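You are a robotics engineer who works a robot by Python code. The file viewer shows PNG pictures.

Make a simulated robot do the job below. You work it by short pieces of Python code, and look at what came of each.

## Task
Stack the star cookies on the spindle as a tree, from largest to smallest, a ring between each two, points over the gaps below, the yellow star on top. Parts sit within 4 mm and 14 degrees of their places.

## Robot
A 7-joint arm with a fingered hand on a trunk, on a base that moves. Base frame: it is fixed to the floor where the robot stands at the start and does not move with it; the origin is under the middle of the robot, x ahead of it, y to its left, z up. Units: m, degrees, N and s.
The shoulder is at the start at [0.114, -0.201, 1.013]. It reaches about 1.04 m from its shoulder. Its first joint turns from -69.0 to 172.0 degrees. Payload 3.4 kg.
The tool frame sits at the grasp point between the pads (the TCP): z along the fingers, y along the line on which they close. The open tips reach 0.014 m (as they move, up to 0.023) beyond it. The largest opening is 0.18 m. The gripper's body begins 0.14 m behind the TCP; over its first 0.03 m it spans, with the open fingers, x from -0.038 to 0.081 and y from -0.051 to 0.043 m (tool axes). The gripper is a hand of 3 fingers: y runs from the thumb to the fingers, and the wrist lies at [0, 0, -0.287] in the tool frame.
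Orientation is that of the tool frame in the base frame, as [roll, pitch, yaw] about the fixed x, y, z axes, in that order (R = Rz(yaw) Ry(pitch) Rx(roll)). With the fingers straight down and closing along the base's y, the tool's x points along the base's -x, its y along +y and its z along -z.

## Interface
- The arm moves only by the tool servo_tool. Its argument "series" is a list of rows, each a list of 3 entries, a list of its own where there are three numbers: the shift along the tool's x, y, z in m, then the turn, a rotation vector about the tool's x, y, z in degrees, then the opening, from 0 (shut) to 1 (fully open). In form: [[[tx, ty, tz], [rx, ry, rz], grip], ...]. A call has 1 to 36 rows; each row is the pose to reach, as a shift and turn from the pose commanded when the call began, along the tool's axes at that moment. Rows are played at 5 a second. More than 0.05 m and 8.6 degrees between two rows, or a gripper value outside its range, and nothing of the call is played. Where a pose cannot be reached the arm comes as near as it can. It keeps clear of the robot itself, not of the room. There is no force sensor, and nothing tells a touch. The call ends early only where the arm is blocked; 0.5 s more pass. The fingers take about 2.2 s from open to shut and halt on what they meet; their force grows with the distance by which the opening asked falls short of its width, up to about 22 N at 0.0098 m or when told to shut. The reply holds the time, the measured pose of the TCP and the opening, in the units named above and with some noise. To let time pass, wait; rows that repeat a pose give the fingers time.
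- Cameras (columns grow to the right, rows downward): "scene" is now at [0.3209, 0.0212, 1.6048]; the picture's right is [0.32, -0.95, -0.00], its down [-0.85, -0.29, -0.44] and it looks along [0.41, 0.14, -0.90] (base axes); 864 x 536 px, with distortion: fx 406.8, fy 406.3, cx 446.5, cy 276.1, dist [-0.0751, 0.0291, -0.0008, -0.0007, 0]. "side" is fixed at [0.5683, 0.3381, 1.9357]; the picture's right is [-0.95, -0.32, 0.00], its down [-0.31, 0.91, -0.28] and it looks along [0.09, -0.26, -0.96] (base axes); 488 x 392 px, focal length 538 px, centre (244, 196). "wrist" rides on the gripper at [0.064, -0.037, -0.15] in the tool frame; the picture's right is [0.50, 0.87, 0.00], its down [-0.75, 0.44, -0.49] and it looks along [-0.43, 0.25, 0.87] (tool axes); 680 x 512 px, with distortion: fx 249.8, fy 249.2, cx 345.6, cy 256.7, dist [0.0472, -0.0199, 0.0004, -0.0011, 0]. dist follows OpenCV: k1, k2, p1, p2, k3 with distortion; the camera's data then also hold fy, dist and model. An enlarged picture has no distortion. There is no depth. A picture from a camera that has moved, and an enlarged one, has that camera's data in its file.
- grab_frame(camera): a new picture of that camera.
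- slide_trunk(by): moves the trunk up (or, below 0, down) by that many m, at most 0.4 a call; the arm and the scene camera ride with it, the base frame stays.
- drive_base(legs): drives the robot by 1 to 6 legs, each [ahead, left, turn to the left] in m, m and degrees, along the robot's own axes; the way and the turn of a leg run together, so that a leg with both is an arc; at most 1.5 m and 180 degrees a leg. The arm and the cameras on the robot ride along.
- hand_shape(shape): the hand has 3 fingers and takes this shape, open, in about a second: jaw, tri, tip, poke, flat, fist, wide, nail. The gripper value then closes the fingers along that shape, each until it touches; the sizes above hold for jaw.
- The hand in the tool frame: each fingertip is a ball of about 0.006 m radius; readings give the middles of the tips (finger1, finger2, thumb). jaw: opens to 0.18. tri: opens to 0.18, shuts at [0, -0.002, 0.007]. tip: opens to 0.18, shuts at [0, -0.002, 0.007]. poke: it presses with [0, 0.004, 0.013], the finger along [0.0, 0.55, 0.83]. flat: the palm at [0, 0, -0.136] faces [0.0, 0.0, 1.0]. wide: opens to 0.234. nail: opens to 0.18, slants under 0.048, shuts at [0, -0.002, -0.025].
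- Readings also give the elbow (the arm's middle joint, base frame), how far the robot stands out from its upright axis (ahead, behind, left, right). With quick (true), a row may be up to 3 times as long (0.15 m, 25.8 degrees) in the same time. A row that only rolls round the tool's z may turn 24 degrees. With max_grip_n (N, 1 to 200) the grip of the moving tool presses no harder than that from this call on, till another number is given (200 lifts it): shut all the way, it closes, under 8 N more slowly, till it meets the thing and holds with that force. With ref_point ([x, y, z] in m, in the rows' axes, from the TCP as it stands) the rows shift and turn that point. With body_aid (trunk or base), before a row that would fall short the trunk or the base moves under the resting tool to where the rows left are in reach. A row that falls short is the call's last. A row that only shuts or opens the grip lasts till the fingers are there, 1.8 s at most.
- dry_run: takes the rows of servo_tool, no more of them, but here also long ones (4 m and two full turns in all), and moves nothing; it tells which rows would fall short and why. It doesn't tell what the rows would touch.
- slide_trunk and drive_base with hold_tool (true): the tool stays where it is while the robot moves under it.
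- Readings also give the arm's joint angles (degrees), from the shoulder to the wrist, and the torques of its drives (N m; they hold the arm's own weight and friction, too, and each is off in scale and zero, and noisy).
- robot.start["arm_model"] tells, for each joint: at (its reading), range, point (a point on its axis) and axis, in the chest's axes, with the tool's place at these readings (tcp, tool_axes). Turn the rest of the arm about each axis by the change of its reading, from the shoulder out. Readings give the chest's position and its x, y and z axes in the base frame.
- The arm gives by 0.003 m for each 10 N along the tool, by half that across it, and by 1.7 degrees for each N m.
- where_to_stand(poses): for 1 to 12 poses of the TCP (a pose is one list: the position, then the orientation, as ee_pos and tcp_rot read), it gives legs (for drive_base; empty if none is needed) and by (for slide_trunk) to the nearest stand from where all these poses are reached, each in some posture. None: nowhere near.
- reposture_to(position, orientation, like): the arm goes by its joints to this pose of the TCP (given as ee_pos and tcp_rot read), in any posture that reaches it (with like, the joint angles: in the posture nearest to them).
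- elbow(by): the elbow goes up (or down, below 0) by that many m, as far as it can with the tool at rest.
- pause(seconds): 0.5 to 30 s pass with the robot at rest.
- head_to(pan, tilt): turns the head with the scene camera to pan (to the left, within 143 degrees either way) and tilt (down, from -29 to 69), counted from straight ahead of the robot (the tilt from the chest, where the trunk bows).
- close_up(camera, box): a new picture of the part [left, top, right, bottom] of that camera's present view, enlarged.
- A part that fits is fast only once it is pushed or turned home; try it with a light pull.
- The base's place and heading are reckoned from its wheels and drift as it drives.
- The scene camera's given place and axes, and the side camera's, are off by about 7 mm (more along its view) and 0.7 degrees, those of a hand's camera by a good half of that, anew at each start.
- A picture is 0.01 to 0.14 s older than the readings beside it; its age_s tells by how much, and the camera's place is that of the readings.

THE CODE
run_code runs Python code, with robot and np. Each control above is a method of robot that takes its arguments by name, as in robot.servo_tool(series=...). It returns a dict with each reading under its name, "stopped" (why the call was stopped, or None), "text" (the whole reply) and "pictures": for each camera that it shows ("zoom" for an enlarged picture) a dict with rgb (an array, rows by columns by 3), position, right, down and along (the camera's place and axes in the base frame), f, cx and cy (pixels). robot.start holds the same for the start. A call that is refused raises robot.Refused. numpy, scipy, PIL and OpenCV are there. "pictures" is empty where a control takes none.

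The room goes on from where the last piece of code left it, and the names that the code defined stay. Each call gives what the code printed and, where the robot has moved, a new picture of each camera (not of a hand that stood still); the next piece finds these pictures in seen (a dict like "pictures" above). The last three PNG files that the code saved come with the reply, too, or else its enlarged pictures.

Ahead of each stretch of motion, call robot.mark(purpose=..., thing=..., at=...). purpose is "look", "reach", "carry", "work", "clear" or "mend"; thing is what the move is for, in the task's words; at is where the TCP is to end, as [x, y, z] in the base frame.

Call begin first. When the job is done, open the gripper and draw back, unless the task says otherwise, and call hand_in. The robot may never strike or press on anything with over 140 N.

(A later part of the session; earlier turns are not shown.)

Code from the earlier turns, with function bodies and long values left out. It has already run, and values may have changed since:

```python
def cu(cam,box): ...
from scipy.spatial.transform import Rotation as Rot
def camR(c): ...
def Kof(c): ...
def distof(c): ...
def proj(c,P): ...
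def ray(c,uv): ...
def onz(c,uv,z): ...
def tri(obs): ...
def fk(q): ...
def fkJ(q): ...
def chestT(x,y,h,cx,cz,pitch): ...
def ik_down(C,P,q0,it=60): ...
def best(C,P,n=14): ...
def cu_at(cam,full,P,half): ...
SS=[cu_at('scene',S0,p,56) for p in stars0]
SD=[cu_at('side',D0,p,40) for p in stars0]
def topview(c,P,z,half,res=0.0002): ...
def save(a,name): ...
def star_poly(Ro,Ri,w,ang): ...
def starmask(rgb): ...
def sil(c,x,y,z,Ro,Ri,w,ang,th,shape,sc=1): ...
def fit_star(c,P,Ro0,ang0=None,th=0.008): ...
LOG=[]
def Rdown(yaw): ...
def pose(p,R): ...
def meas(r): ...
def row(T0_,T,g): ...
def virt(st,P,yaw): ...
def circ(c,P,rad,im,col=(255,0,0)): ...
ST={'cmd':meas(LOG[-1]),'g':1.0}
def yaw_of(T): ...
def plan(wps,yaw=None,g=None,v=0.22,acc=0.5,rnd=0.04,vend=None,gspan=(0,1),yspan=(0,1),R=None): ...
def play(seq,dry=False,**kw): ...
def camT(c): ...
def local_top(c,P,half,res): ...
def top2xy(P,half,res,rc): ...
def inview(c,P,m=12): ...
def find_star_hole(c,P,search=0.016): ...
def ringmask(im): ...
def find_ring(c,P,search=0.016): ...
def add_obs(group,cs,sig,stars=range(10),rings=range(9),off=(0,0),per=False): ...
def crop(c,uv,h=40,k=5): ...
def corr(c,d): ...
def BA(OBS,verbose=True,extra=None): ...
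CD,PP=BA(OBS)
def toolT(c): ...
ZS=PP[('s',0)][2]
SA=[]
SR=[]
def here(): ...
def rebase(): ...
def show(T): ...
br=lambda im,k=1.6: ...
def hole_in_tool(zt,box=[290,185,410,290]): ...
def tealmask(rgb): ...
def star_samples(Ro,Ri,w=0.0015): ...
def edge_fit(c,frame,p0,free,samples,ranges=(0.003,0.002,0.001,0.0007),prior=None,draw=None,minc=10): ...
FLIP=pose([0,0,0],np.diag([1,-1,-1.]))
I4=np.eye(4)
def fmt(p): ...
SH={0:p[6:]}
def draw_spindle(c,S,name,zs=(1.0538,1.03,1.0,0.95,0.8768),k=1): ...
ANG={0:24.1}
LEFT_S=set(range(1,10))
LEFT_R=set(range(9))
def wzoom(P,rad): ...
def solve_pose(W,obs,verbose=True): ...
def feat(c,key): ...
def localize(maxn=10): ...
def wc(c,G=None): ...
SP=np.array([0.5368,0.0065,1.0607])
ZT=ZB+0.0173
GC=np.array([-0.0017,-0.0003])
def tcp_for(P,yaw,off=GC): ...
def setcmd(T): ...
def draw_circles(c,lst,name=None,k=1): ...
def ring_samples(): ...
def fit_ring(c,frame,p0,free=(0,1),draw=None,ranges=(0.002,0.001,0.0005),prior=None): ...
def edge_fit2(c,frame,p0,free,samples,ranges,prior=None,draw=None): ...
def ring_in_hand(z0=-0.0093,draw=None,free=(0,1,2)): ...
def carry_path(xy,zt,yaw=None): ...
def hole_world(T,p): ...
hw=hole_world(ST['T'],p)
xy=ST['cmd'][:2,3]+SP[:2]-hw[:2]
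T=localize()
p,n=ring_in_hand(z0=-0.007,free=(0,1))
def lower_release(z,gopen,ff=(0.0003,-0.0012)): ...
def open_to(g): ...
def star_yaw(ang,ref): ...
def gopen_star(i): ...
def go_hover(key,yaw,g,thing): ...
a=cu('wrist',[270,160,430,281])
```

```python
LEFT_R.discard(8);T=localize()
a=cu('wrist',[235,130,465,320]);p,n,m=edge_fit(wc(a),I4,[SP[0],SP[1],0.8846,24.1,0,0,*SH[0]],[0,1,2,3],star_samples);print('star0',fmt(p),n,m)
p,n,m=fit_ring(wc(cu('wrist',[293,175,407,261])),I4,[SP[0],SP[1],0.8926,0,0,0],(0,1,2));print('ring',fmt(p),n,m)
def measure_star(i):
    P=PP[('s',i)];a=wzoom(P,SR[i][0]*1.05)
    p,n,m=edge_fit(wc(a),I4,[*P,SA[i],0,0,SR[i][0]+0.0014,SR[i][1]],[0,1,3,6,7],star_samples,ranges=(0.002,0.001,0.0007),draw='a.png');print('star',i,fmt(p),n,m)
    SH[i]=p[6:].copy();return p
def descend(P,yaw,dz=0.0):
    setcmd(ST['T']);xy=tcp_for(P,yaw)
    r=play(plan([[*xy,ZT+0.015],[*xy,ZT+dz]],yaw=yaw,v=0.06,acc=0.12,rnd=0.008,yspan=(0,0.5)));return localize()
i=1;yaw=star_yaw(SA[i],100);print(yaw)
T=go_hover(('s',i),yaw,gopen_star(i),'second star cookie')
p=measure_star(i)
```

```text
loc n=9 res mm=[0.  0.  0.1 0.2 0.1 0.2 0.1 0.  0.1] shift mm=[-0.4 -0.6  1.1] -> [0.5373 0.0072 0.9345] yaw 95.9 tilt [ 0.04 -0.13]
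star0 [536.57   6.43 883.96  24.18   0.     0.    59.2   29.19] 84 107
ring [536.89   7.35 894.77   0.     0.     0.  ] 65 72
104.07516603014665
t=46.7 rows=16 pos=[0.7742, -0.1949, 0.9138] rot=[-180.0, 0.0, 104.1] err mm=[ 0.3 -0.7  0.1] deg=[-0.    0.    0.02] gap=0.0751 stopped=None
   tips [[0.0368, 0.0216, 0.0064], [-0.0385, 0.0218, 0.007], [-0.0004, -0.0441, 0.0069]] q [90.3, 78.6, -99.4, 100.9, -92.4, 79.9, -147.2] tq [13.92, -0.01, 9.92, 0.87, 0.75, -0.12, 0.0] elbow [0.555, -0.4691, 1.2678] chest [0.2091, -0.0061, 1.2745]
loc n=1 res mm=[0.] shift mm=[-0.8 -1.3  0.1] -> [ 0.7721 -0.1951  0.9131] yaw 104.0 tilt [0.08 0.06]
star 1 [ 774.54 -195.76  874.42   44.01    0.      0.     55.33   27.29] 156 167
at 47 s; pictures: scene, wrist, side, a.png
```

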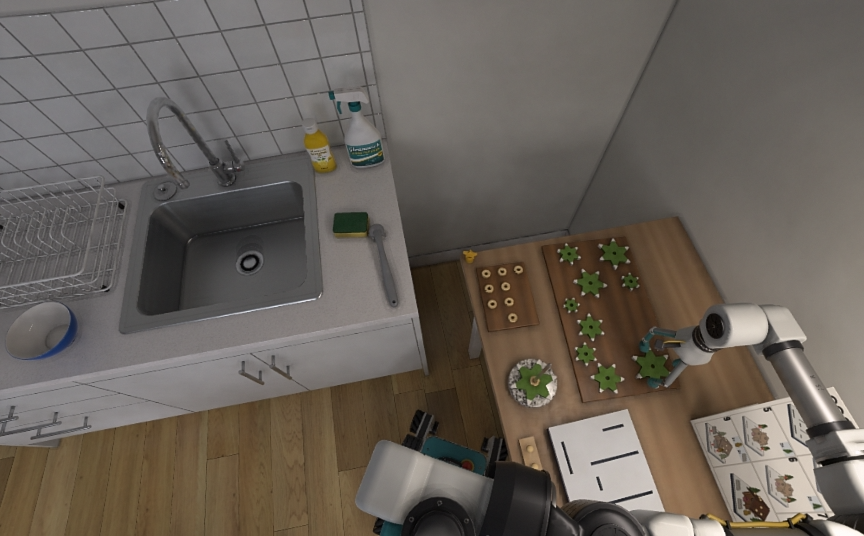

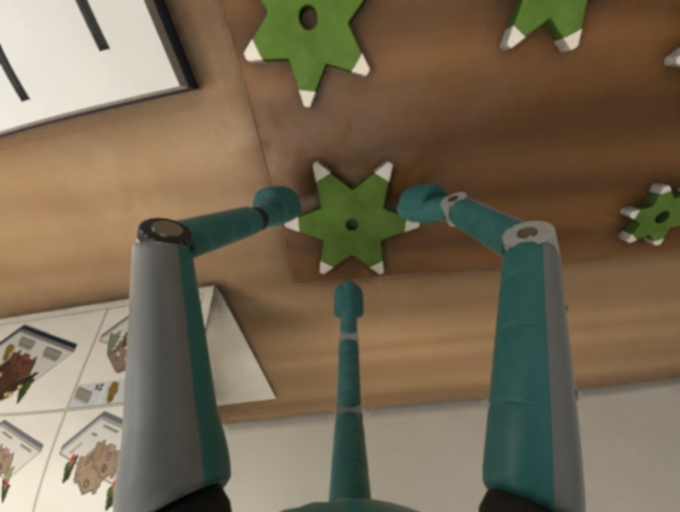

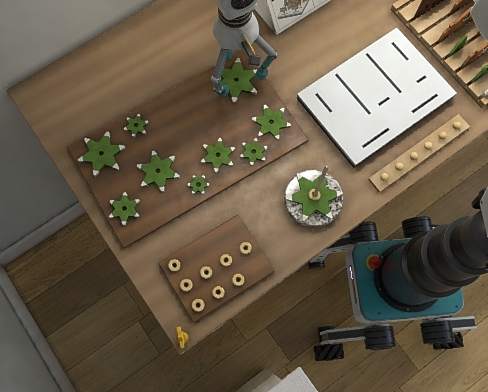

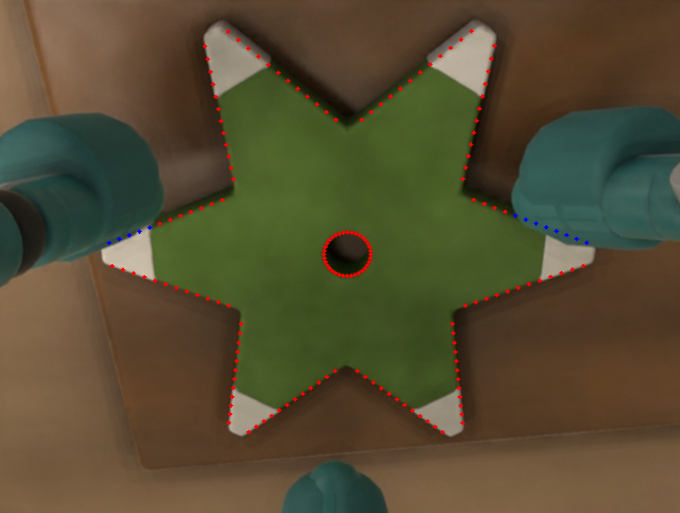

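```python
SHS={}
for j in range(10):
    q,n,m=edge_fit(corr(SS[j],CD['S0']),I4,[*PP[('s',j)],SA[j],0,0,SR[j][0]+0.0014,SR[j][1]],[0,1,3,6,7],star_samples,ranges=(0.0015,0.001,0.0007))
    q2,n2,m2=edge_fit(corr(SD[j],CD['D0']),I4,[*PP[('s',j)],SA[j],0,0,SR[j][0]+0.0014,SR[j][1]],[0,1,3,6,7],star_samples,ranges=(0.0015,0.001,0.0007))
    SHS[j]=(q[6:]+q2[6:])/2;print(j,fmt(q)[[3,6,7]],n,m,fmt(q2)[[3,6,7]],n2,m2)
def star_in_hand(i,z0=-0.0093,free=(0,1,2,3),draw=None,ang0=0):
    R=SH[i][0]*1.15+0.004;hw=max(57,R/0.175*250*1.33);a=cu('wrist',[int(351-hw),int(238-hw*0.753),int(351+hw),int(238+hw*0.753)])
    p,n,m=edge_fit(corr(a,CD['w']),toolT(a)@FLIP,[*GC,z0,ang0,0,0,*SH[i]],list(free),star_samples,ranges=(0.003,0.002,0.001,0.0007),draw=draw,prior=lambda q:np.array([(q[2]-z0)/0.002*0.3,q[4]/3*0.3,q[5]/3*0.3]))
    print('star in hand',fmt(p)[:6],n,m);return p,n
T=descend(p,yaw,0.0);p,n=star_in_hand(1)
```

```text
0 [27.71 58.87 29.25] 168 180 [27.77 58.8  29.15] 170 180
1 [44.08 54.62 27.4 ] 166 180 [44.1  54.87 27.28] 170 180
2 [36.68 50.93 25.52] 157 180 [36.82 50.92 25.44] 167 180
3 [ 3.8  46.64 23.67] 162 180 [ 3.75 46.74 23.55] 177 180
4 [ 8.22 42.94 21.69] 171 180 [ 8.29 42.81 21.6 ] 171 180
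5 [42.64 38.59 19.88] 158 180 [42.67 38.9  19.74] 170 180
6 [50.48 34.78 18.06] 154 180 [50.59 35.04 17.96] 165 179
7 [39.51 30.86 16.17] 170 180 [39.5  30.76 16.17] 172 180
8 [37.96 26.96 14.32] 167 179 [38.06 26.84 14.3 ] 173 180
9 [18.29 22.84 12.34] 166 180 [18.41 22.8  12.28] 165 179
t=48.0 rows=5 pos=[0.7755, -0.196, 0.884] rot=[-180.0, 0.0, 104.1] err mm=[ 1.7 -1.8  0.3] deg=[-0.    0.    0.02] gap=0.0751 stopped=None
   tips [[0.0368, 0.0216, 0.0064], [-0.0385, 0.0218, 0.007], [-0.0004, -0.0441, 0.0069]] q [87.3, 77.6, -100.3, 99.4, -93.5, 76.2, -147.4] tq [14.12, 0.79, 9.51, 0.97, 0.79, -0.07, -0.06] elbow [0.5582, -0.4652, 1.2634] chest [0.2091, -0.0061, 1.2745]
loc n=1 res mm=[0.] shift mm=[-0.1 -1.   0.3] -> [ 0.774  -0.1952  0.8839] yaw 104.1 tilt [-0.01  0.14]
star in hand [-0.76 -0.36 -9.54  0.01  0.    0.  ] 169 180
at 48 s; pictures: scene, wrist, side, 324_zoom.png, 325_zoom.png
```

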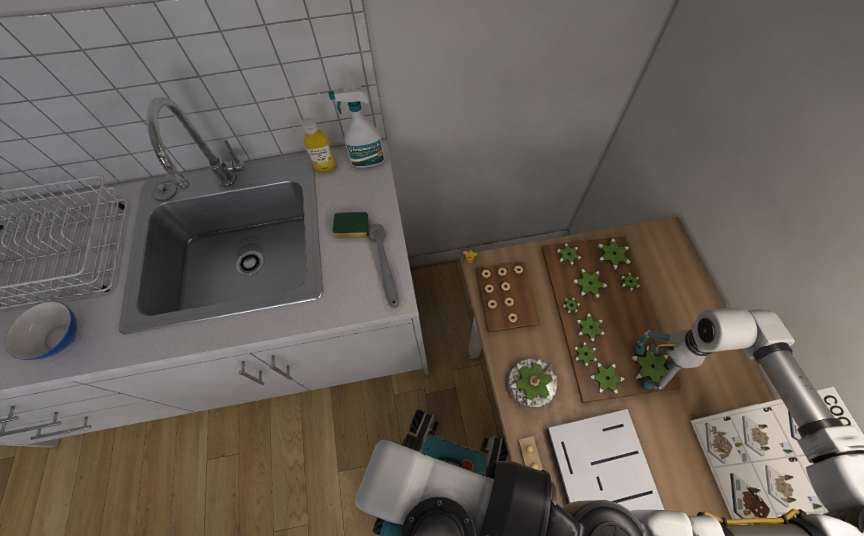

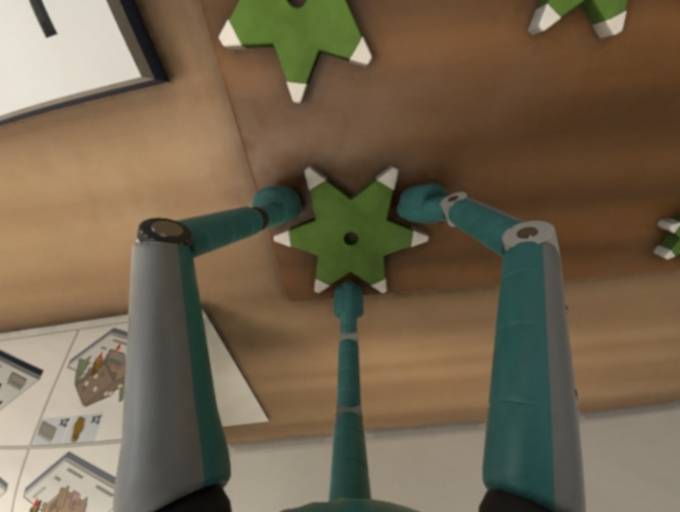

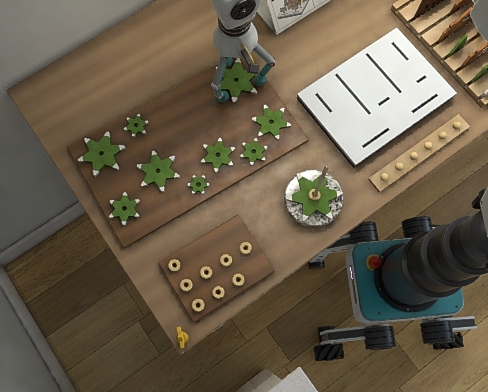

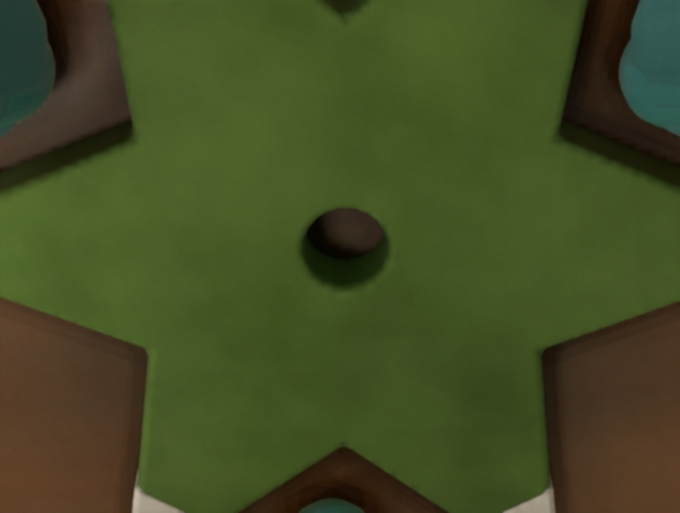

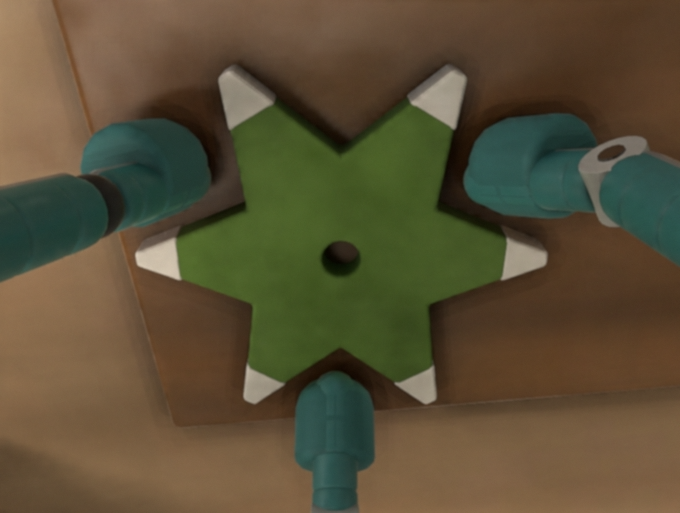

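```python
def close_on(dxyz=(0,0,0)):
    T=ST['cmd'].copy();T[:3,3]+=dxyz
    rows=([(T,ST['g'])] if np.linalg.norm(dxyz)>1e-4 else [])+[(T,0.0),(T,0.0)]
    return play(rows,max_grip_n=8)
def carry_star(i,thing,p):
    tgt=star_yaw(ANG[i-1]+30-p[3],min(yaw_of(ST['cmd']),100));print('place yaw',tgt)
    here();setcmd(toolT(ST['W']) if ST.get('T') is None else ST['T'])
    robot.mark(purpose='carry',thing=thing,at=[float(SP[0]),float(SP[1]),float(max(0.933,ztop(2*i)+0.018))])
    r=play(carry_path(tcp_for(SP,tgt,p[:2]),1.092,yaw=tgt));LEFT_S.discard(i);T=localize()
    p,n=star_in_hand(i,z0=p[2],free=(0,1,2,3,4,5),draw='a.png',ang0=p[3]);hw=hole_world(T,p);print('to spindle mm',(SP-hw)*1e3,'angle',(yaw_of(T)+p[3])%60)
    return p,n
def ztop(k): return 0.8766+0.008*k     # height of the stack with k parts
r=close_on()
p,n=star_in_hand(1,free=(0,1,2,3,4,5),draw='b.png')
assert abs(r['finger_gap']-2*(SH[1][1]+0.001))<0.004 and n>70
p,n=carry_star(1,'second star cookie',p)
```

```text
t=49.5 rows=2 pos=[0.7756, -0.1958, 0.8841] rot=[179.9, -0.1, 104.1] err mm=[ 1.8 -1.6  0.4] deg=[ 0.12 -0.07  0.02] gap=0.0559 stopped=None
   tips [[0.029, 0.0182, 0.007], [-0.0288, 0.0179, 0.0072], [-0.0003, -0.0326, 0.0068]] q [87.3, 77.6, -100.3, 99.5, -93.5, 76.1, -147.3] tq [14.54, 0.67, 9.87, 1.25, 0.83, 0.02, -0.04] elbow [0.5582, -0.4652, 1.2634] chest [0.2091, -0.0061, 1.2745]
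star in hand [-1.6  -0.94 -8.53 -0.45  0.73  0.06] 126 137
place yaw 114.55344344175951
t=52.9 rows=14 pos=[0.5366, 0.0074, 1.0945] rot=[-179.9, -0.1, 114.3] err mm=[ 1.3 -0.2  2.5] deg=[ 0.05  0.13 -0.25] gap=0.0555 stopped=None
   tips [[0.0289, 0.0167, 0.0068], [-0.0297, 0.0178, 0.0066], [-0.0001, -0.0328, 0.0071]] q [108.3, 51.0, -88.5, 129.9, -72.4, 94.4, -100.2] tq [16.51, -2.54, 8.3, -1.85, 0.96, -0.09, -0.06] elbow [0.651, -0.326, 1.3478] chest [0.2084, -0.0034, 1.2676]
loc n=10 res mm=[0.  0.1 0.  0.1 0.  0.  0.  0.2 0.  0.1] shift mm=[0.5 1.  0.1] -> [0.5357 0.0082 1.0937] yaw 114.3 tilt [-0.03  0.04]
star in hand [ -2.24  -0.73 -10.16  -0.04   0.22  -0.21] 99 137
to spindle mm [ -0.4592   0.054  -22.8369] angle 54.256621483463235
at 53 s; pictures: scene, wrist, side, b.png, a.png
```

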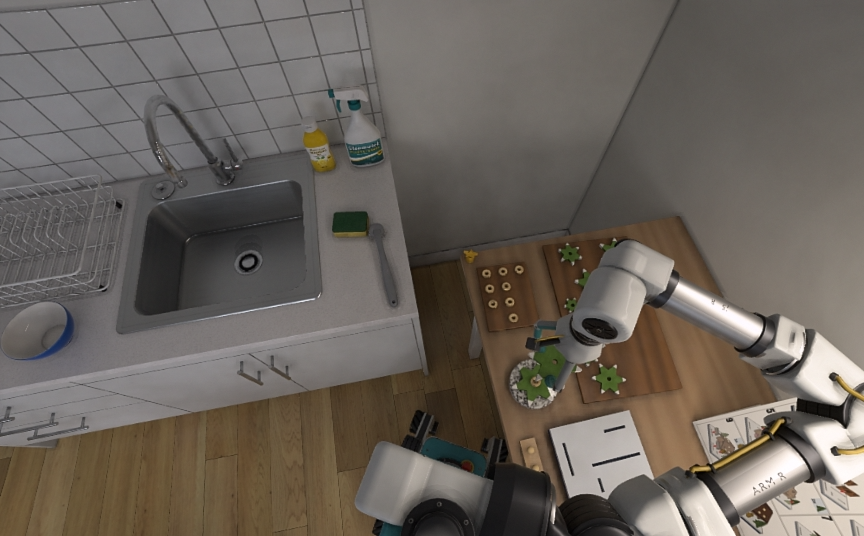

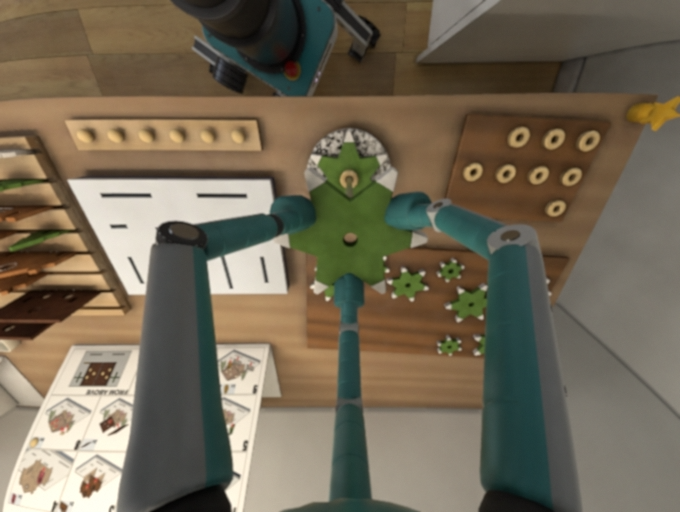

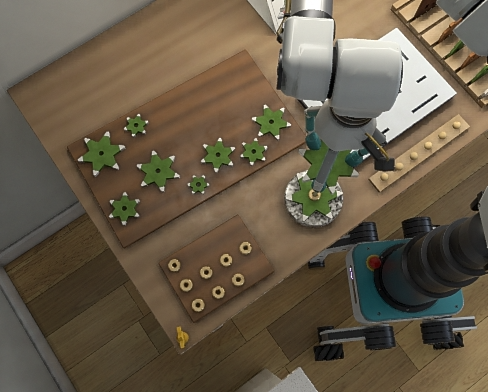

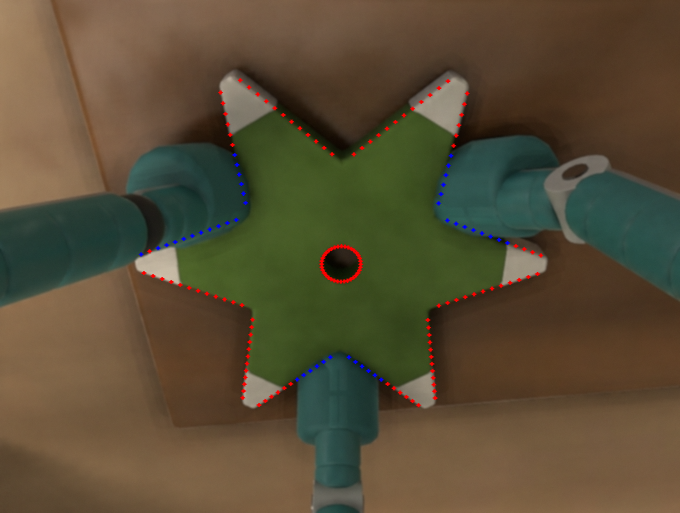

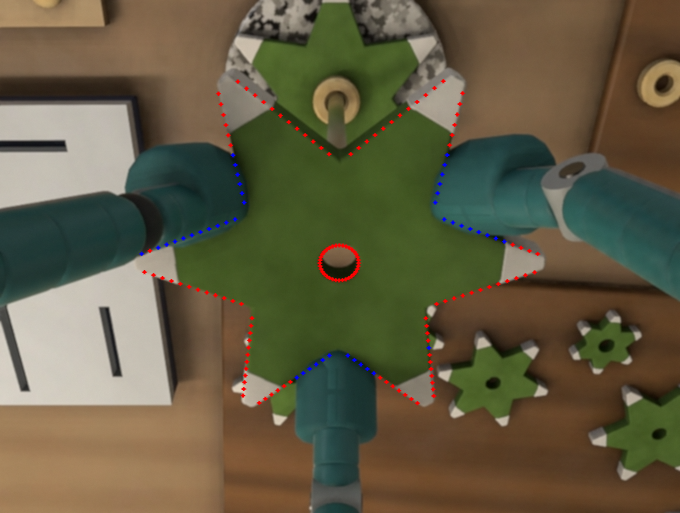

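```python
def thread_seq(dxy,z_from,z_to,ff=(-0.0004,-0.0008),dyaw=0):
    """slow over the tip, quicker along the rod, slow at the end; heights are true TCP heights"""
    c0=ST['cmd'].copy();zs=np.linspace(z_from,z_to,400);mid=(zs[1:]+zs[:-1])/2;acc=0.15
    v=np.minimum.reduce([np.full_like(mid,0.10),np.sqrt(2*acc*(z_from-mid)),np.sqrt(2*0.10*(mid-z_to)),np.sqrt(0.04**2+2*acc*np.maximum(1.064-mid,0))])+1e-4
    tt=np.r_[0,np.cumsum(-np.diff(zs)/v)];n=int(np.ceil(tt[-1]/0.2));out=[]
    for k in range(1,n+1):
        z=np.interp(k/n*tt[-1],tt,zs);f=min(1,(z_from-z)/0.006);h=np.clip((1.05-z)/0.12,0,1);T=c0.copy()
        T[:3,3]+=[dxy[0]*f+ff[0]*h,dxy[1]*f+ff[1]*h,z-z_from];T[:3,:3]=Rot.from_euler('z',dyaw*min(1,(z_from-z)/0.02),degrees=True).as_matrix()@c0[:3,:3];out.append((T,ST['g']))
    return out
def thread(p,z_to,dyaw=0):
    T=ST['T'];hw=hole_world(T,p);setcmd(T);d=SP[:2]-hw[:2];assert np.linalg.norm(d)<0.006
    r=play(thread_seq(d,T[2,3],z_to,dyaw=dyaw));return localize()
def tree_star(i,z,ang,draw='a.png'):
    a=wzoom(np.r_[SP[:2],z],SH[i][0]*1.1)
    p,n,m=edge_fit(wc(a),I4,[SP[0],SP[1],z,ang,0,0,*SH[i]],[0,1,2,3],star_samples,ranges=(0.004,0.002,0.001,0.0007),draw=draw,prior=lambda q:np.array([(q[2]-z)/0.002*0.3]));print('on tree: star',i,fmt(p)[:4],'expected z',round(z*1e3,1),n,m);return p
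T=thread(p,0.9335)
p,n=star_in_hand(1,z0=p[2],free=(0,1,2,3,4,5),draw='b.png');print('angle',(yaw_of(T)+p[3])%60,'off',(SP-hole_world(T,p))*1e3)
assert n>60 and abs(p[2]+0.0098)<0.003
open_to(gopen_star(1)-0.02);T=localize();q=tree_star(1,ztop(3),ANG[0]+30);ANG[1]=q[3]
```

```text
t=56.2 rows=14 pos=[0.5357, 0.0073, 0.9315] rot=[-179.9, -0.1, 114.3] err mm=[ 0.9 -0.2 -2. ] deg=[ 0.05  0.13 -0.25] gap=0.0542 stopped=None
   tips [[0.0288, 0.0165, 0.0068], [-0.0291, 0.0157, 0.0075], [-0.0001, -0.0328, 0.0071]] q [93.1, 50.8, -100.3, 132.6, -95.4, 82.8, -97.9] tq [17.23, -1.46, 7.65, 1.63, 1.36, -0.14, -0.01] elbow [0.6647, -0.3201, 1.2687] chest [0.2087, -0.0034, 1.2674]
loc n=7 res mm=[0.1 0.1 0.2 0.2 0.2 0.3 0.1] shift mm=[-0.2  1.1 -1.2] -> [0.535  0.0082 0.9312] yaw 114.4 tilt [-0.04  0.08]
star in hand [ -2.26   0.16 -10.41  -0.21  -0.76  -0.37] 88 124
angle 54.15091477071417 off [  1.0258   0.4296 139.8658]
t=57.4 rows=1 pos=[0.5353, 0.0074, 0.9316] rot=[-179.9, -0.1, 114.3] err mm=[ 0.5 -0.1 -1.9] deg=[ 0.05  0.13 -0.25] gap=0.0715 stopped=None
   tips [[0.0372, 0.0212, 0.0065], [-0.0373, 0.0218, 0.007], [0.0, -0.042, 0.0079]] q [93.0, 50.8, -100.3, 132.6, -95.4, 82.8, -97.9] tq [17.34, -0.76, 8.02, 1.13, 0.87, -0.02, -0.06] elbow [0.6622, -0.3193, 1.2687] chest [0.2085, -0.0034, 1.2676]
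loc n=7 res mm=[0.1 0.1 0.2 0.2 0.2 0.3 0.1] shift mm=[-0.4  1.  -0.8] -> [0.5344 0.0082 0.9318] yaw 114.3 tilt [-0.06  0.07]
on tree: star 1 [536.54   6.92 901.56  56.09] expected z 900.6 116 154
at 57 s; pictures: scene, wrist, side, b.png, a.png
```

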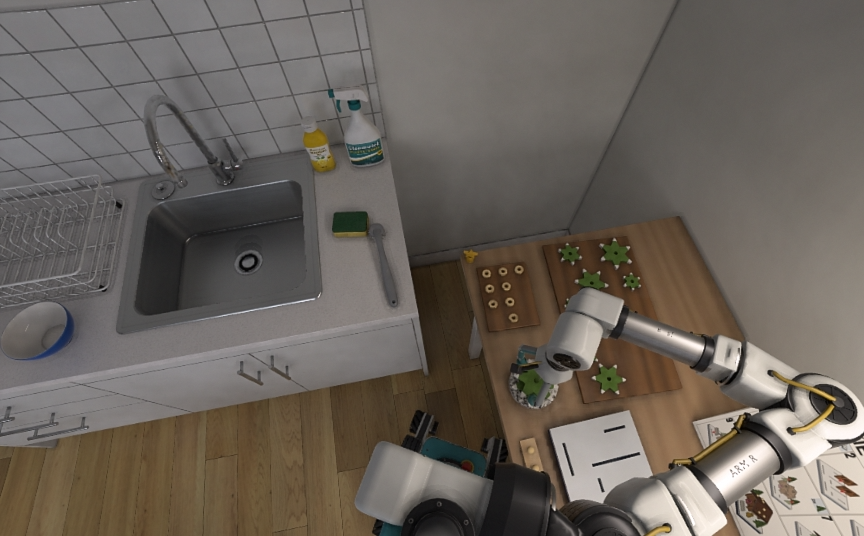

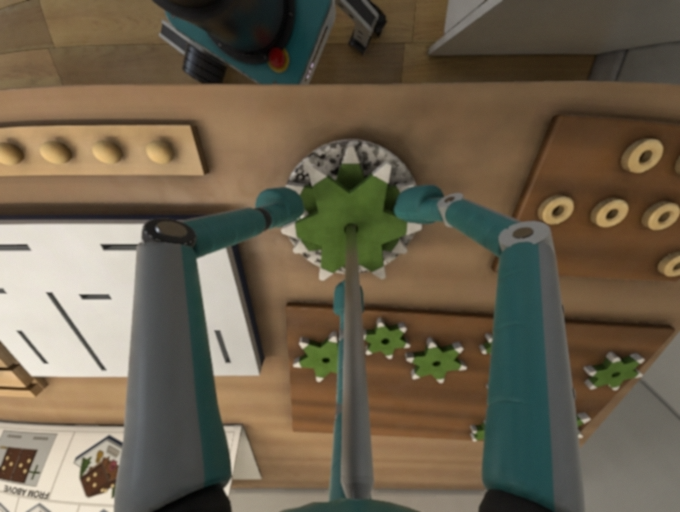

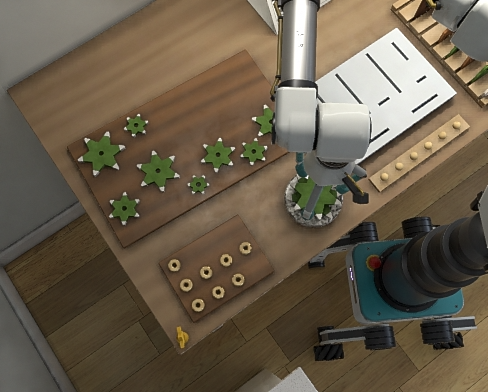

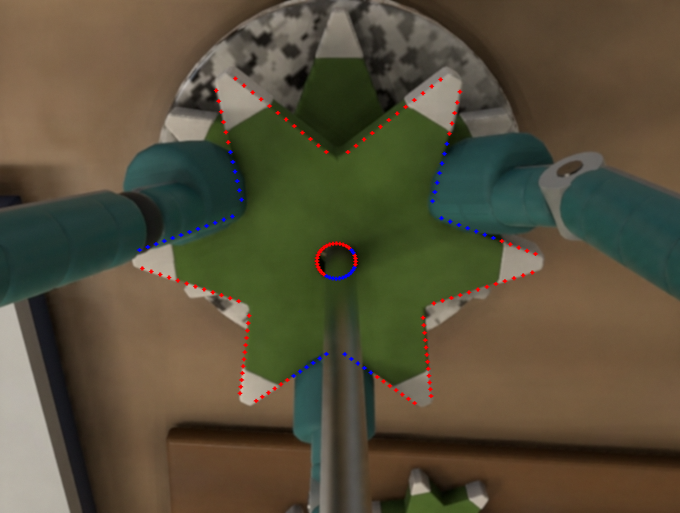

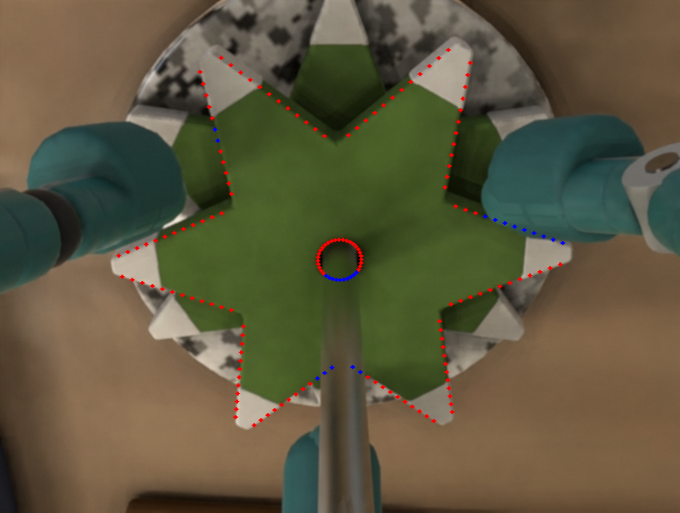

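```python
def pick_ring(k,yaw=96):
    P=PP[('r',k)];T=go_hover(('r',k),yaw,0.2,'ring')
    p,n,m=fit_ring(wc(wzoom(P,0.02)),I4,[P[0],P[1],ZS,0,0,0],(0,1));print('ring on board',fmt(p)[:3],n,m,'map',np.round(P[:2]*1e3,1))
    assert n>60 and np.linalg.norm(p[:2]-P[:2])<0.003
    T=descend(p,yaw,0.0)
    q,n=ring_in_hand(z0=ZS+0.0008-T[2,3])
    dz=-(0.6*(T[2,3]-ZT)+0.4*(-q[2]-0.0085));dxy=tcp_for(p,yaw)-T[:2,3];print('rest',np.round(dxy*1e3,1),round(dz*1e3,1))
    assert abs(dz)<0.005 and np.linalg.norm(dxy)<0.004
    d=np.r_[dxy if np.linalg.norm(dxy)>0.0015 else [0,0],dz if abs(dz)>0.0007 else 0]
    r=close_on(d);q,n=ring_in_hand(z0=-0.007,free=(0,1,2,4,5),draw='b.png')
    assert 0.018<r['finger_gap']<0.0265 and n>35 and abs(q[4])<12 and abs(q[5])<12
    return q
def carry_ring(k,q,yaw,zs):
    T=localize();setcmd(T);LEFT_R.discard(k)
    robot.mark(purpose='carry',thing='ring',at=[float(SP[0]),float(SP[1]),float(max(0.935,zs+0.019))])
    r=play(carry_path(tcp_for(SP,yaw,q[:2]),1.09,yaw=yaw));T=localize()
    q,n=ring_in_hand(z0=-0.007,free=(0,1,2,4,5),draw='a.png');print('to spindle mm',np.round((SP-hole_world(T,q))*1e3,1))
    assert 0.018<r['finger_gap']<0.0265 and n>30
    return q
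ZSTACK=0.9014
q=pick_ring(7)
q=carry_ring(7,q,96,ZSTACK)
```

```text
t=60.8 rows=14 pos=[0.6363, 0.1551, 0.9141] rot=[-179.9, 0.1, 96.1] err mm=[1.2 1.3 0.4] deg=[-0.11  0.09  0.1 ] gap=0.0363 stopped=None
   tips [[0.0208, 0.0125, 0.008], [-0.021, 0.0115, 0.007], [0.0, -0.0251, 0.0076]] q [94.2, 31.4, -101.0, 101.6, -90.0, 80.3, -91.7] tq [23.43, -0.23, 9.95, 0.84, 0.75, -0.09, -0.01] elbow [0.6915, -0.191, 1.2629] chest [0.2107, -0.0017, 1.2557]
loc n=10 res mm=[2.2 0.2 0.2 0.  0.  0.1 1.8 0.1 0.1 0.1] shift mm=[ 0.7  0.3 -0.3] -> [0.6367 0.1549 0.9131] yaw 96.1 tilt [ 0.05 -0.2 ]
ring on board [635.46 152.05 874.42] 95 119 map [635.6 152.2]
t=62.2 rows=5 pos=[0.6347, 0.1518, 0.8842] rot=[-179.9, 0.1, 96.1] err mm=[-0.3 -1.9  0.5] deg=[-0.11  0.09  0.1 ] gap=0.0363 stopped=None
   tips [[0.0212, 0.0117, 0.0068], [-0.021, 0.0115, 0.007], [0.0, -0.0251, 0.0076]] q [91.8, 31.2, -102.2, 101.3, -92.5, 78.3, -91.4] tq [23.29, -1.14, 9.6, 0.55, 0.73, -0.09, -0.03] elbow [0.6925, -0.1905, 1.2496] chest [0.2106, -0.0017, 1.2557]
loc n=10 res mm=[1.4 0.3 0.2 0.2 0.1 0.2 0.  0.  0.1 0.1] shift mm=[ 2.9 -0.1  0.6] -> [0.6351 0.1528 0.8846] yaw 96.1 tilt [ 0.02 -0.18]
ring in hand [-0.27  0.09 -9.22  0.    0.    0.  ] 92 117
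rest [-0.2  0.9] -0.8
t=63.7 rows=3 pos=[0.6352, 0.1506, 0.8836] rot=[-180.0, 0.1, 96.1] err mm=[ 0.2 -3.1  0.7] deg=[-0.1  -0.01  0.1 ] gap=0.0207 stopped=None
   tips [[0.014, 0.008, 0.0069], [-0.0134, 0.0082, 0.0075], [0.0007, -0.0141, 0.0057]] q [91.7, 31.4, -102.2, 101.3, -92.6, 78.2, -91.5] tq [22.96, -1.21, 9.53, 0.77, 0.96, 0.04, 0.01] elbow [0.6921, -0.1913, 1.2482] chest [0.2105, -0.0017, 1.2557]
ring in hand [-0.87 -0.9  -6.47  0.    3.38 -3.09] 87 91
loc n=10 res mm=[1.4 0.3 0.3 0.2 0.1 0.1 0.2 0.  0.1 0. ] shift mm=[ 0.7 -0.3  0.2] -> [0.6357 0.152  0.8837] yaw 96.1 tilt [ 0.08 -0.1 ]
t=66.6 rows=12 pos=[0.5351, 0.0047, 1.0897] rot=[-180.0, 0.0, 96.1] err mm=[-0.7 -2.6 -0.3] deg=[-0.   0.   0.1] gap=0.0196 stopped=None
   tips [[0.014, 0.008, 0.0069], [-0.0133, 0.0088, 0.0071], [-0.0003, -0.0137, 0.0067]] q [110.9, 50.9, -89.5, 129.9, -71.0, 94.2, -82.0] tq [16.25, -3.36, 7.88, -1.97, 0.94, 0.1, 0.01] elbow [0.6495, -0.3254, 1.3465] chest [0.2098, -0.0031, 1.2555]
loc n=10 res mm=[0.  0.  0.1 0.1 0.  0.  0.2 0.  0.  0. ] shift mm=[1.3 1.2 0.7] -> [0.5353 0.0076 1.0898] yaw 96.1 tilt [ 0.13 -0.03]
ring in hand [-0.85 -0.64 -7.44  0.   -2.96 -1.28] 60 86
to spindle mm [  0.7  -0.3 -21.7]
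at 67 s; pictures: scene, wrist, side, b.png, a.png
```

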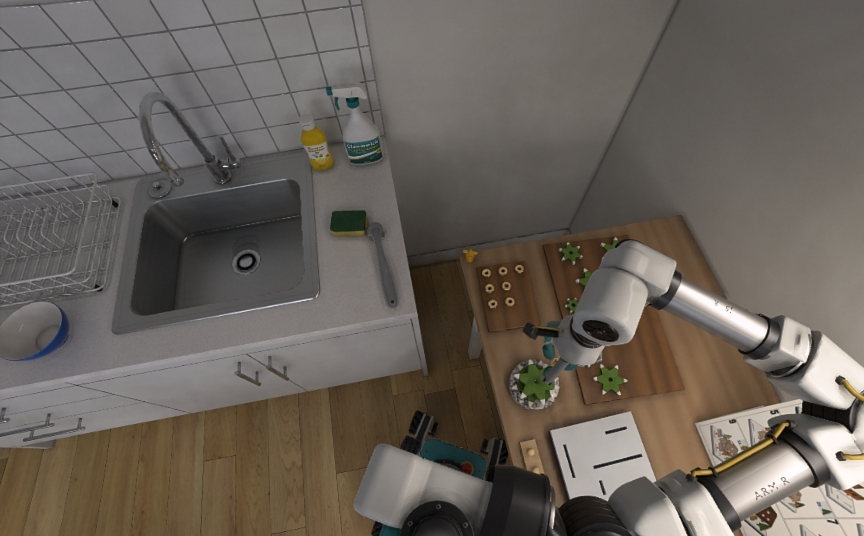

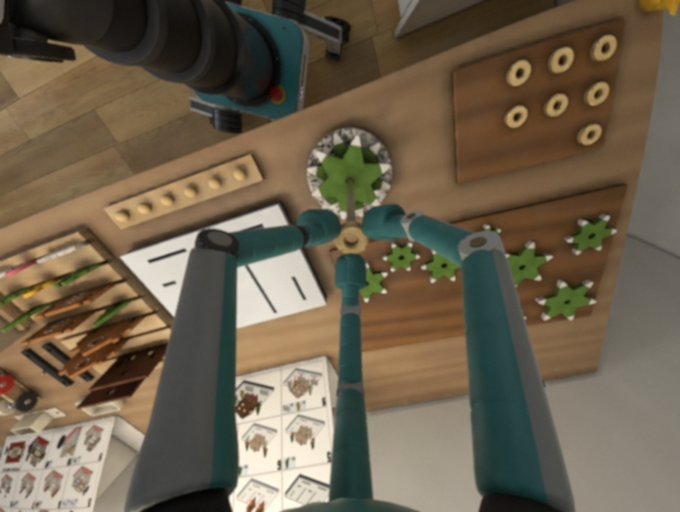

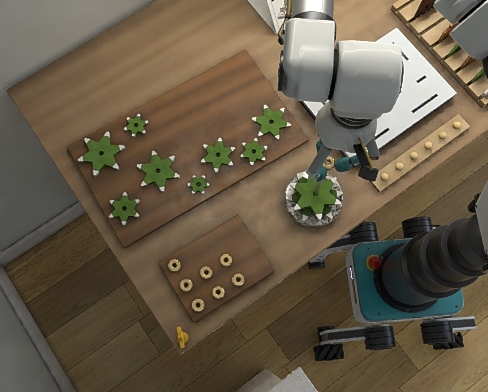

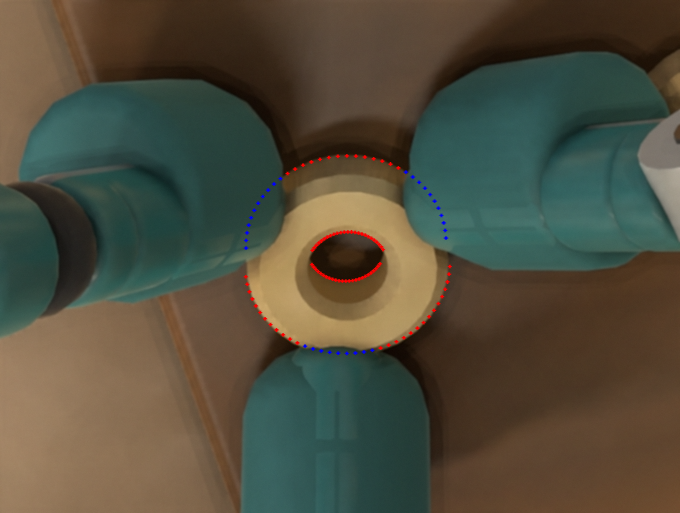

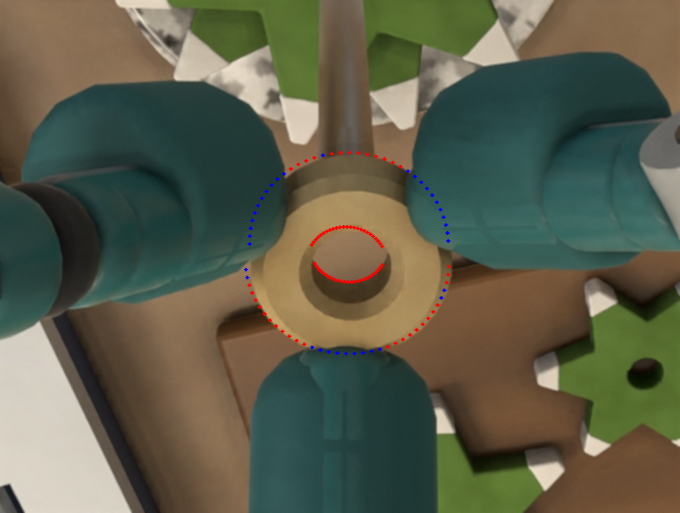

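```python
def place_ring(q,zs):
    zt=max(0.935,zs+0.0173+0.0025);T=thread(q,zt)
    r=LOG[-1];assert r['finger_gap']>0.016 and r['stopped'] is None
    dz=T[2,3]-(zs+0.0173);print('tips over the star mm',round(dz*1e3,1))
    Tc=ST['cmd'].copy()
    if zt>0.9351 and dz>0.0035: Tc[2,3]-=dz-0.0015;play([(Tc,0.0),(Tc,0.2)])
    else: open_to(0.2)
    T=localize();P=np.r_[SP[:2],zs+0.0085]
    p,n,m=fit_ring(wc(wzoom(P,0.02)),I4,[*P,0,0,0],(0,1,2),draw='b.png');print('ring on tree',fmt(p)[:3],'expected',round(P[2]*1e3,1),n,m)
    return p
p=place_ring(q,ZSTACK)
qq=tree_star(1,ZSTACK,ANG[1],draw='b.png');assert abs(p[2]-ZSTACK-0.009)<0.004
i=2;yaw=star_yaw(SA[i],90);print(yaw)
print(robot.dry_run(series=[row(ST['cmd'],pose([0.54,0.007,1.1],Rdown(96)),0.3),row(ST['cmd'],pose([0.97,0.055,1.02],Rdown(yaw)),0.3),row(ST['cmd'],pose([0.9884,0.06,0.884],Rdown(yaw)),0.3)])['text'])
```

```text
t=69.8 rows=14 pos=[0.5351, 0.0066, 0.9365] rot=[-180.0, 0.0, 96.1] err mm=[-0.6  0.1  1.5] deg=[-0.   0.   0.1] gap=0.0194 stopped=None
   tips [[0.0142, 0.0091, 0.007], [-0.0125, 0.0093, 0.0071], [-0.0003, -0.0137, 0.0067]] q [95.2, 51.2, -100.4, 133.2, -93.7, 83.2, -79.7] tq [16.6, -0.53, 6.85, 1.01, 0.7, 0.81, -0.04] elbow [0.6635, -0.319, 1.2694] chest [0.2097, -0.0029, 1.259]
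loc n=7 res mm=[0.1 0.  0.1 0.2 0.2 0.  0.1] shift mm=[1.1 0.6 0. ] -> [0.5348 0.0069 0.9351] yaw 96.1 tilt [ 0.05 -0.06]
tips over the star mm 16.4
t=71.0 rows=1 pos=[0.5354, 0.0044, 0.9362] rot=[-179.9, 0.1, 96.1] err mm=[-0.3 -2.1  1.2] deg=[-0.11  0.09  0.1 ] gap=0.0359 stopped=None
   tips [[0.0202, 0.0129, 0.0082], [-0.0199, 0.0123, 0.0062], [0.0005, -0.0234, 0.0072]] q [95.2, 51.1, -100.3, 133.2, -93.6, 83.3, -79.6] tq [17.59, -1.6, 8.01, 0.84, 0.87, -0.02, 0.0] elbow [0.6649, -0.3207, 1.2668] chest [0.2103, -0.0027, 1.2588]
loc n=7 res mm=[0.1 0.  0.1 0.2 0.2 0.  0. ] shift mm=[ 0.1 -0.1 -1. ] -> [0.5349 0.0061 0.9351] yaw 96.1 tilt [ 0.03 -0.12]
ring on tree [535.93   7.85 912.73] expected 909.9 74 78
on tree: star 1 [536.35   7.02 901.86  56.1 ] expected z 901.4 53 84
96.77937447238946
every row is in reach
fingertips at the last pose, as now bent (base frame): [[0.998, 0.081, 0.877], [1.002, 0.04, 0.878], [0.964, 0.056, 0.878]]
at 71 s; pictures: scene, wrist, side, b.png
```

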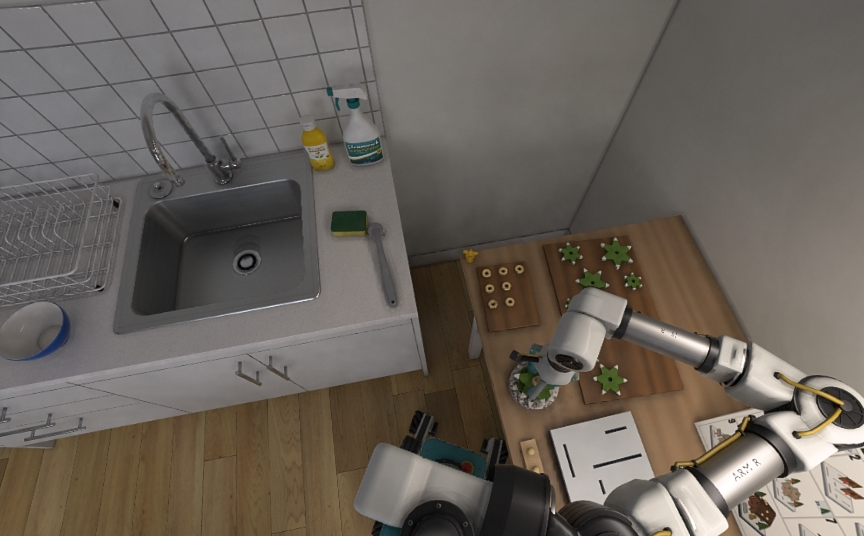

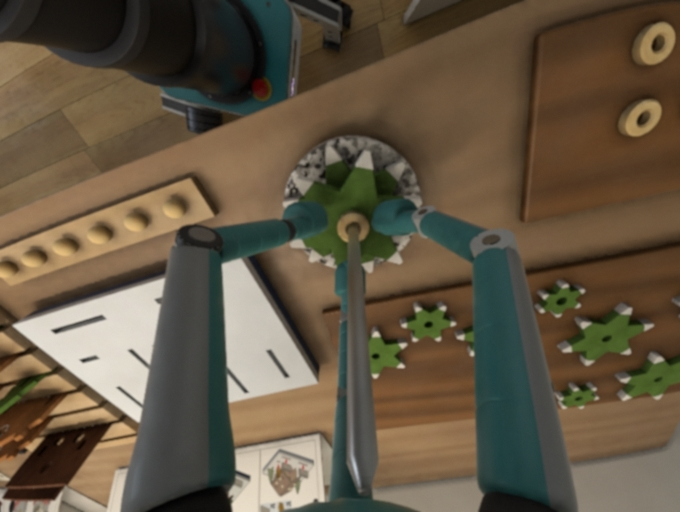

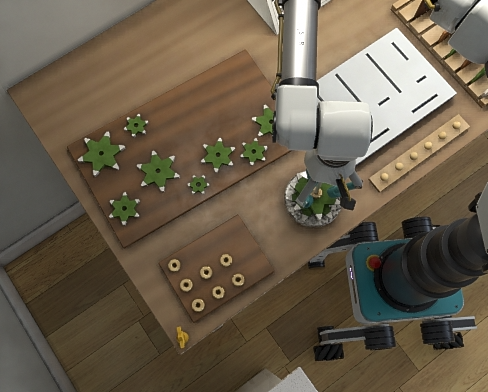

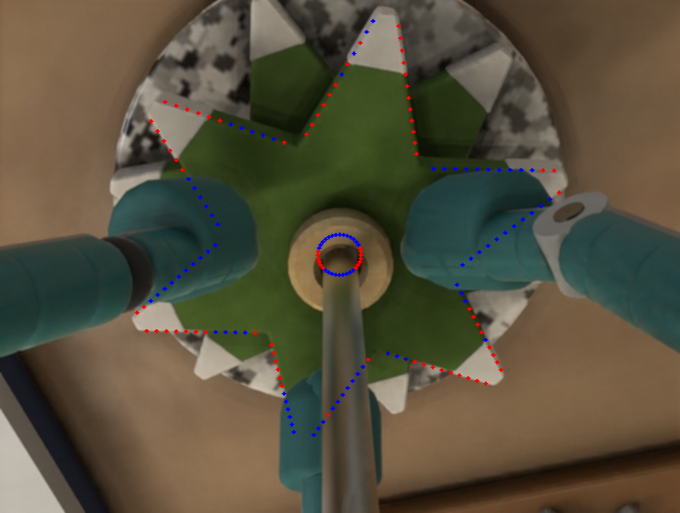

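```python
thread_seq.__defaults__=((0.0,-0.0004),0)
PITCH=0.0171
def zstar(i): return 0.8845+PITCH*i     # top face of star i on the tree
def pick_star(i,thing,ref=90):
    yaw=star_yaw(SA[i],ref);T=go_hover(('s',i),yaw,gopen_star(i),thing)
    p=measure_star(i);sh=SHS[i]+[0.00045,0];print('shape diff mm',np.round((SH[i]-sh)*1e3,2));SH[i]=(SH[i]+sh)/2
    assert np.linalg.norm(p[:2]-PP[('s',i)][:2])<0.003 and abs(p[3]-SA[i])<3
    yaw=star_yaw(p[3],yaw);T=descend(p,yaw,0.0)
    q,n=star_in_hand(i,z0=ZS-T[2,3]);assert n>70
    dz=-(0.5*(T[2,3]-ZT)+0.5*(-q[2]-0.0093));dxy=(T[:3,:3]@FLIP[:3,:3]@np.r_[q[:2]-GC,0])[:2];print('rest',np.round(dxy*1e3,1),round(dz*1e3,1))
    assert abs(dz)<0.005 and np.linalg.norm(dxy)<0.004
    r=close_on(np.r_[dxy if np.linalg.norm(dxy)>0.0017 else [0,0],dz if abs(dz)>0.0008 else 0])
    q,n=star_in_hand(i,free=(0,1,2,3,4,5),draw='b.png');LEFT_S.discard(i);localize()
    assert abs(r['finger_gap']-2*(SH[i][1]+0.001))<0.005 and n>45 and abs(q[2]+0.0088)<0.003
    return q
def want_angle(i): 
    ideal=ANG[0]+30*i;dev=(ANG[i-1]-(ideal-30)+30)%60-30;return ideal+0.5*dev
def carry_star(i,thing,p,ref=95):
    tgt=star_yaw(want_angle(i)-p[3],ref);print('place yaw',tgt);setcmd(ST['T'])
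    robot.mark(purpose='carry',thing=thing,at=[float(SP[0]),float(SP[1]),float(max(0.935,zstar(i)+0.012))])
    r=play(carry_path(tcp_for(SP,tgt,p[:2]),1.092,yaw=tgt));T=localize()
    p,n=star_in_hand(i,z0=p[2]-0.0008,free=(0,1,2,3,4,5),draw='a.png',ang0=p[3]);hw=hole_world(T,p);print('to spindle mm',np.round((SP-hw)*1e3,1),'angle',round((yaw_of(T)+p[3])%60,1),'want',round(want_angle(i)%60,1))
    assert n>45
    return p
q=pick_star(2,'third star cookie')
q=carry_star(2,'third star cookie',q)
```

```text
t=76.0 rows=19 pos=[0.9878, 0.0573, 0.9147] rot=[179.8, -0.1, 96.5] err mm=[-0.1 -2.7  1. ] deg=[ 0.12 -0.19 -0.28] gap=0.0716 stopped=None
   tips [[0.036, 0.0209, 0.0078], [-0.0357, 0.0211, 0.0071], [-0.0004, -0.0419, 0.0072]] q [89.5, 24.8, -96.1, 30.5, -85.2, 84.4, -156.7] tq [31.11, -0.45, 6.14, -0.03, 0.88, 0.12, -0.02] elbow [0.6927, -0.1448, 1.2398] chest [0.2127, -0.002, 1.2566]
loc n=3 res mm=[0.1 0.  0. ] shift mm=[ 0.5 -1.3  0.7] -> [0.9881 0.058  0.9153] yaw 96.6 tilt [0.1  0.03]
star 2 [988.42  58.49 874.42  36.85   0.     0.    51.42  25.46] 148 164
shape diff mm [ 0.04 -0.02]
t=77.5 rows=6 pos=[0.9883, 0.0612, 0.8838] rot=[179.9, -0.1, 96.5] err mm=[0.4 1.1 0.1] deg=[ 0.11 -0.09 -0.35] gap=0.0718 stopped=None
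   tips [[0.036, 0.0209, 0.0078], [-0.0357, 0.0211, 0.0071], [-0.0004, -0.0419, 0.0072]] q [86.9, 23.2, -96.0, 27.6, -85.2, 82.1, -157.8] tq [30.56, -0.66, 5.39, 0.17, 0.76, -0.11, -0.01] elbow [0.689, -0.1355, 1.2242] chest [0.2127, -0.0017, 1.2566]
loc n=3 res mm=[0. 0. 0.] shift mm=[ 1.1 -2.6  0.1] -> [0.9882 0.0615 0.8843] yaw 96.6 tilt [0.13 0.09]
star in hand [-3.16  0.06 -9.9   0.27  0.    0.  ] 160 180
rest [-0.2 -1.5] -0.6
t=78.9 rows=2 pos=[0.9881, 0.0613, 0.8836] rot=[179.8, -0.1, 96.6] err mm=[ 0.2  1.2 -0.1] deg=[ 0.12 -0.19 -0.25] gap=0.0527 stopped=None
   tips [[0.0279, 0.0159, 0.0069], [-0.0279, 0.0175, 0.0064], [0.0009, -0.03, 0.0071]] q [86.8, 23.2, -96.0, 27.7, -85.2, 82.0, -157.8] tq [30.03, 0.27, 5.56, -0.27, 0.8, 0.09, -0.05] elbow [0.689, -0.1355, 1.2242] chest [0.2126, -0.0017, 1.2566]
star in hand [-1.92 -0.71 -8.87 -0.09  0.29 -0.01] 118 133
loc n=2 res mm=[0.1 0. ] shift mm=[ 1.3 -2.3  0.2] -> [0.9883 0.062  0.884 ] yaw 96.6 tilt [0.17 0.16]
place yaw 85.18828351717701
t=83.5 rows=17 pos=[0.5362, 0.008, 1.09] rot=[-179.9, 0.1, 85.2] err mm=[-0.1 -0.5 -2. ] deg=[-0.09  0.11  0.01] gap=0.0 stopped=None
   tips [[0.0042, 0.003, 0.0077], [-0.005, 0.0027, 0.0076], [0.0004, -0.0049, 0.0073]] q [110.9, 50.7, -89.7, 129.6, -71.0, 94.1, -71.2] tq [16.4, -3.47, 7.76, -2.25, 0.76, -0.1, 0.0] elbow [0.6515, -0.3255, 1.3438] chest [0.2104, -0.0025, 1.2567]
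loc n=10 res mm=[0.1 0.1 0.1 0.1 0.1 0.  0.  0.  0.1 0.4] shift mm=[1.6 0.7 0.9] -> [0.5363 0.0089 1.0902] yaw 85.2 tilt [ 0.07 -0.04]
star in hand [-10.05  -6.01 -28.5    2.57  -0.11   0.35] 20 35
to spindle mm [-4.7  8.1 -1.1] angle 27.8 want 25.1
Traceback (most recent call last):
  File "code57", line 27, in <module>
    q=carry_star(2,'third star cookie',q)
  File "code57", line 24, in carry_star
    assert n>45
           ^^^^
AssertionError
at 83 s; pictures: scene, wrist, side, b.png, a.png
```

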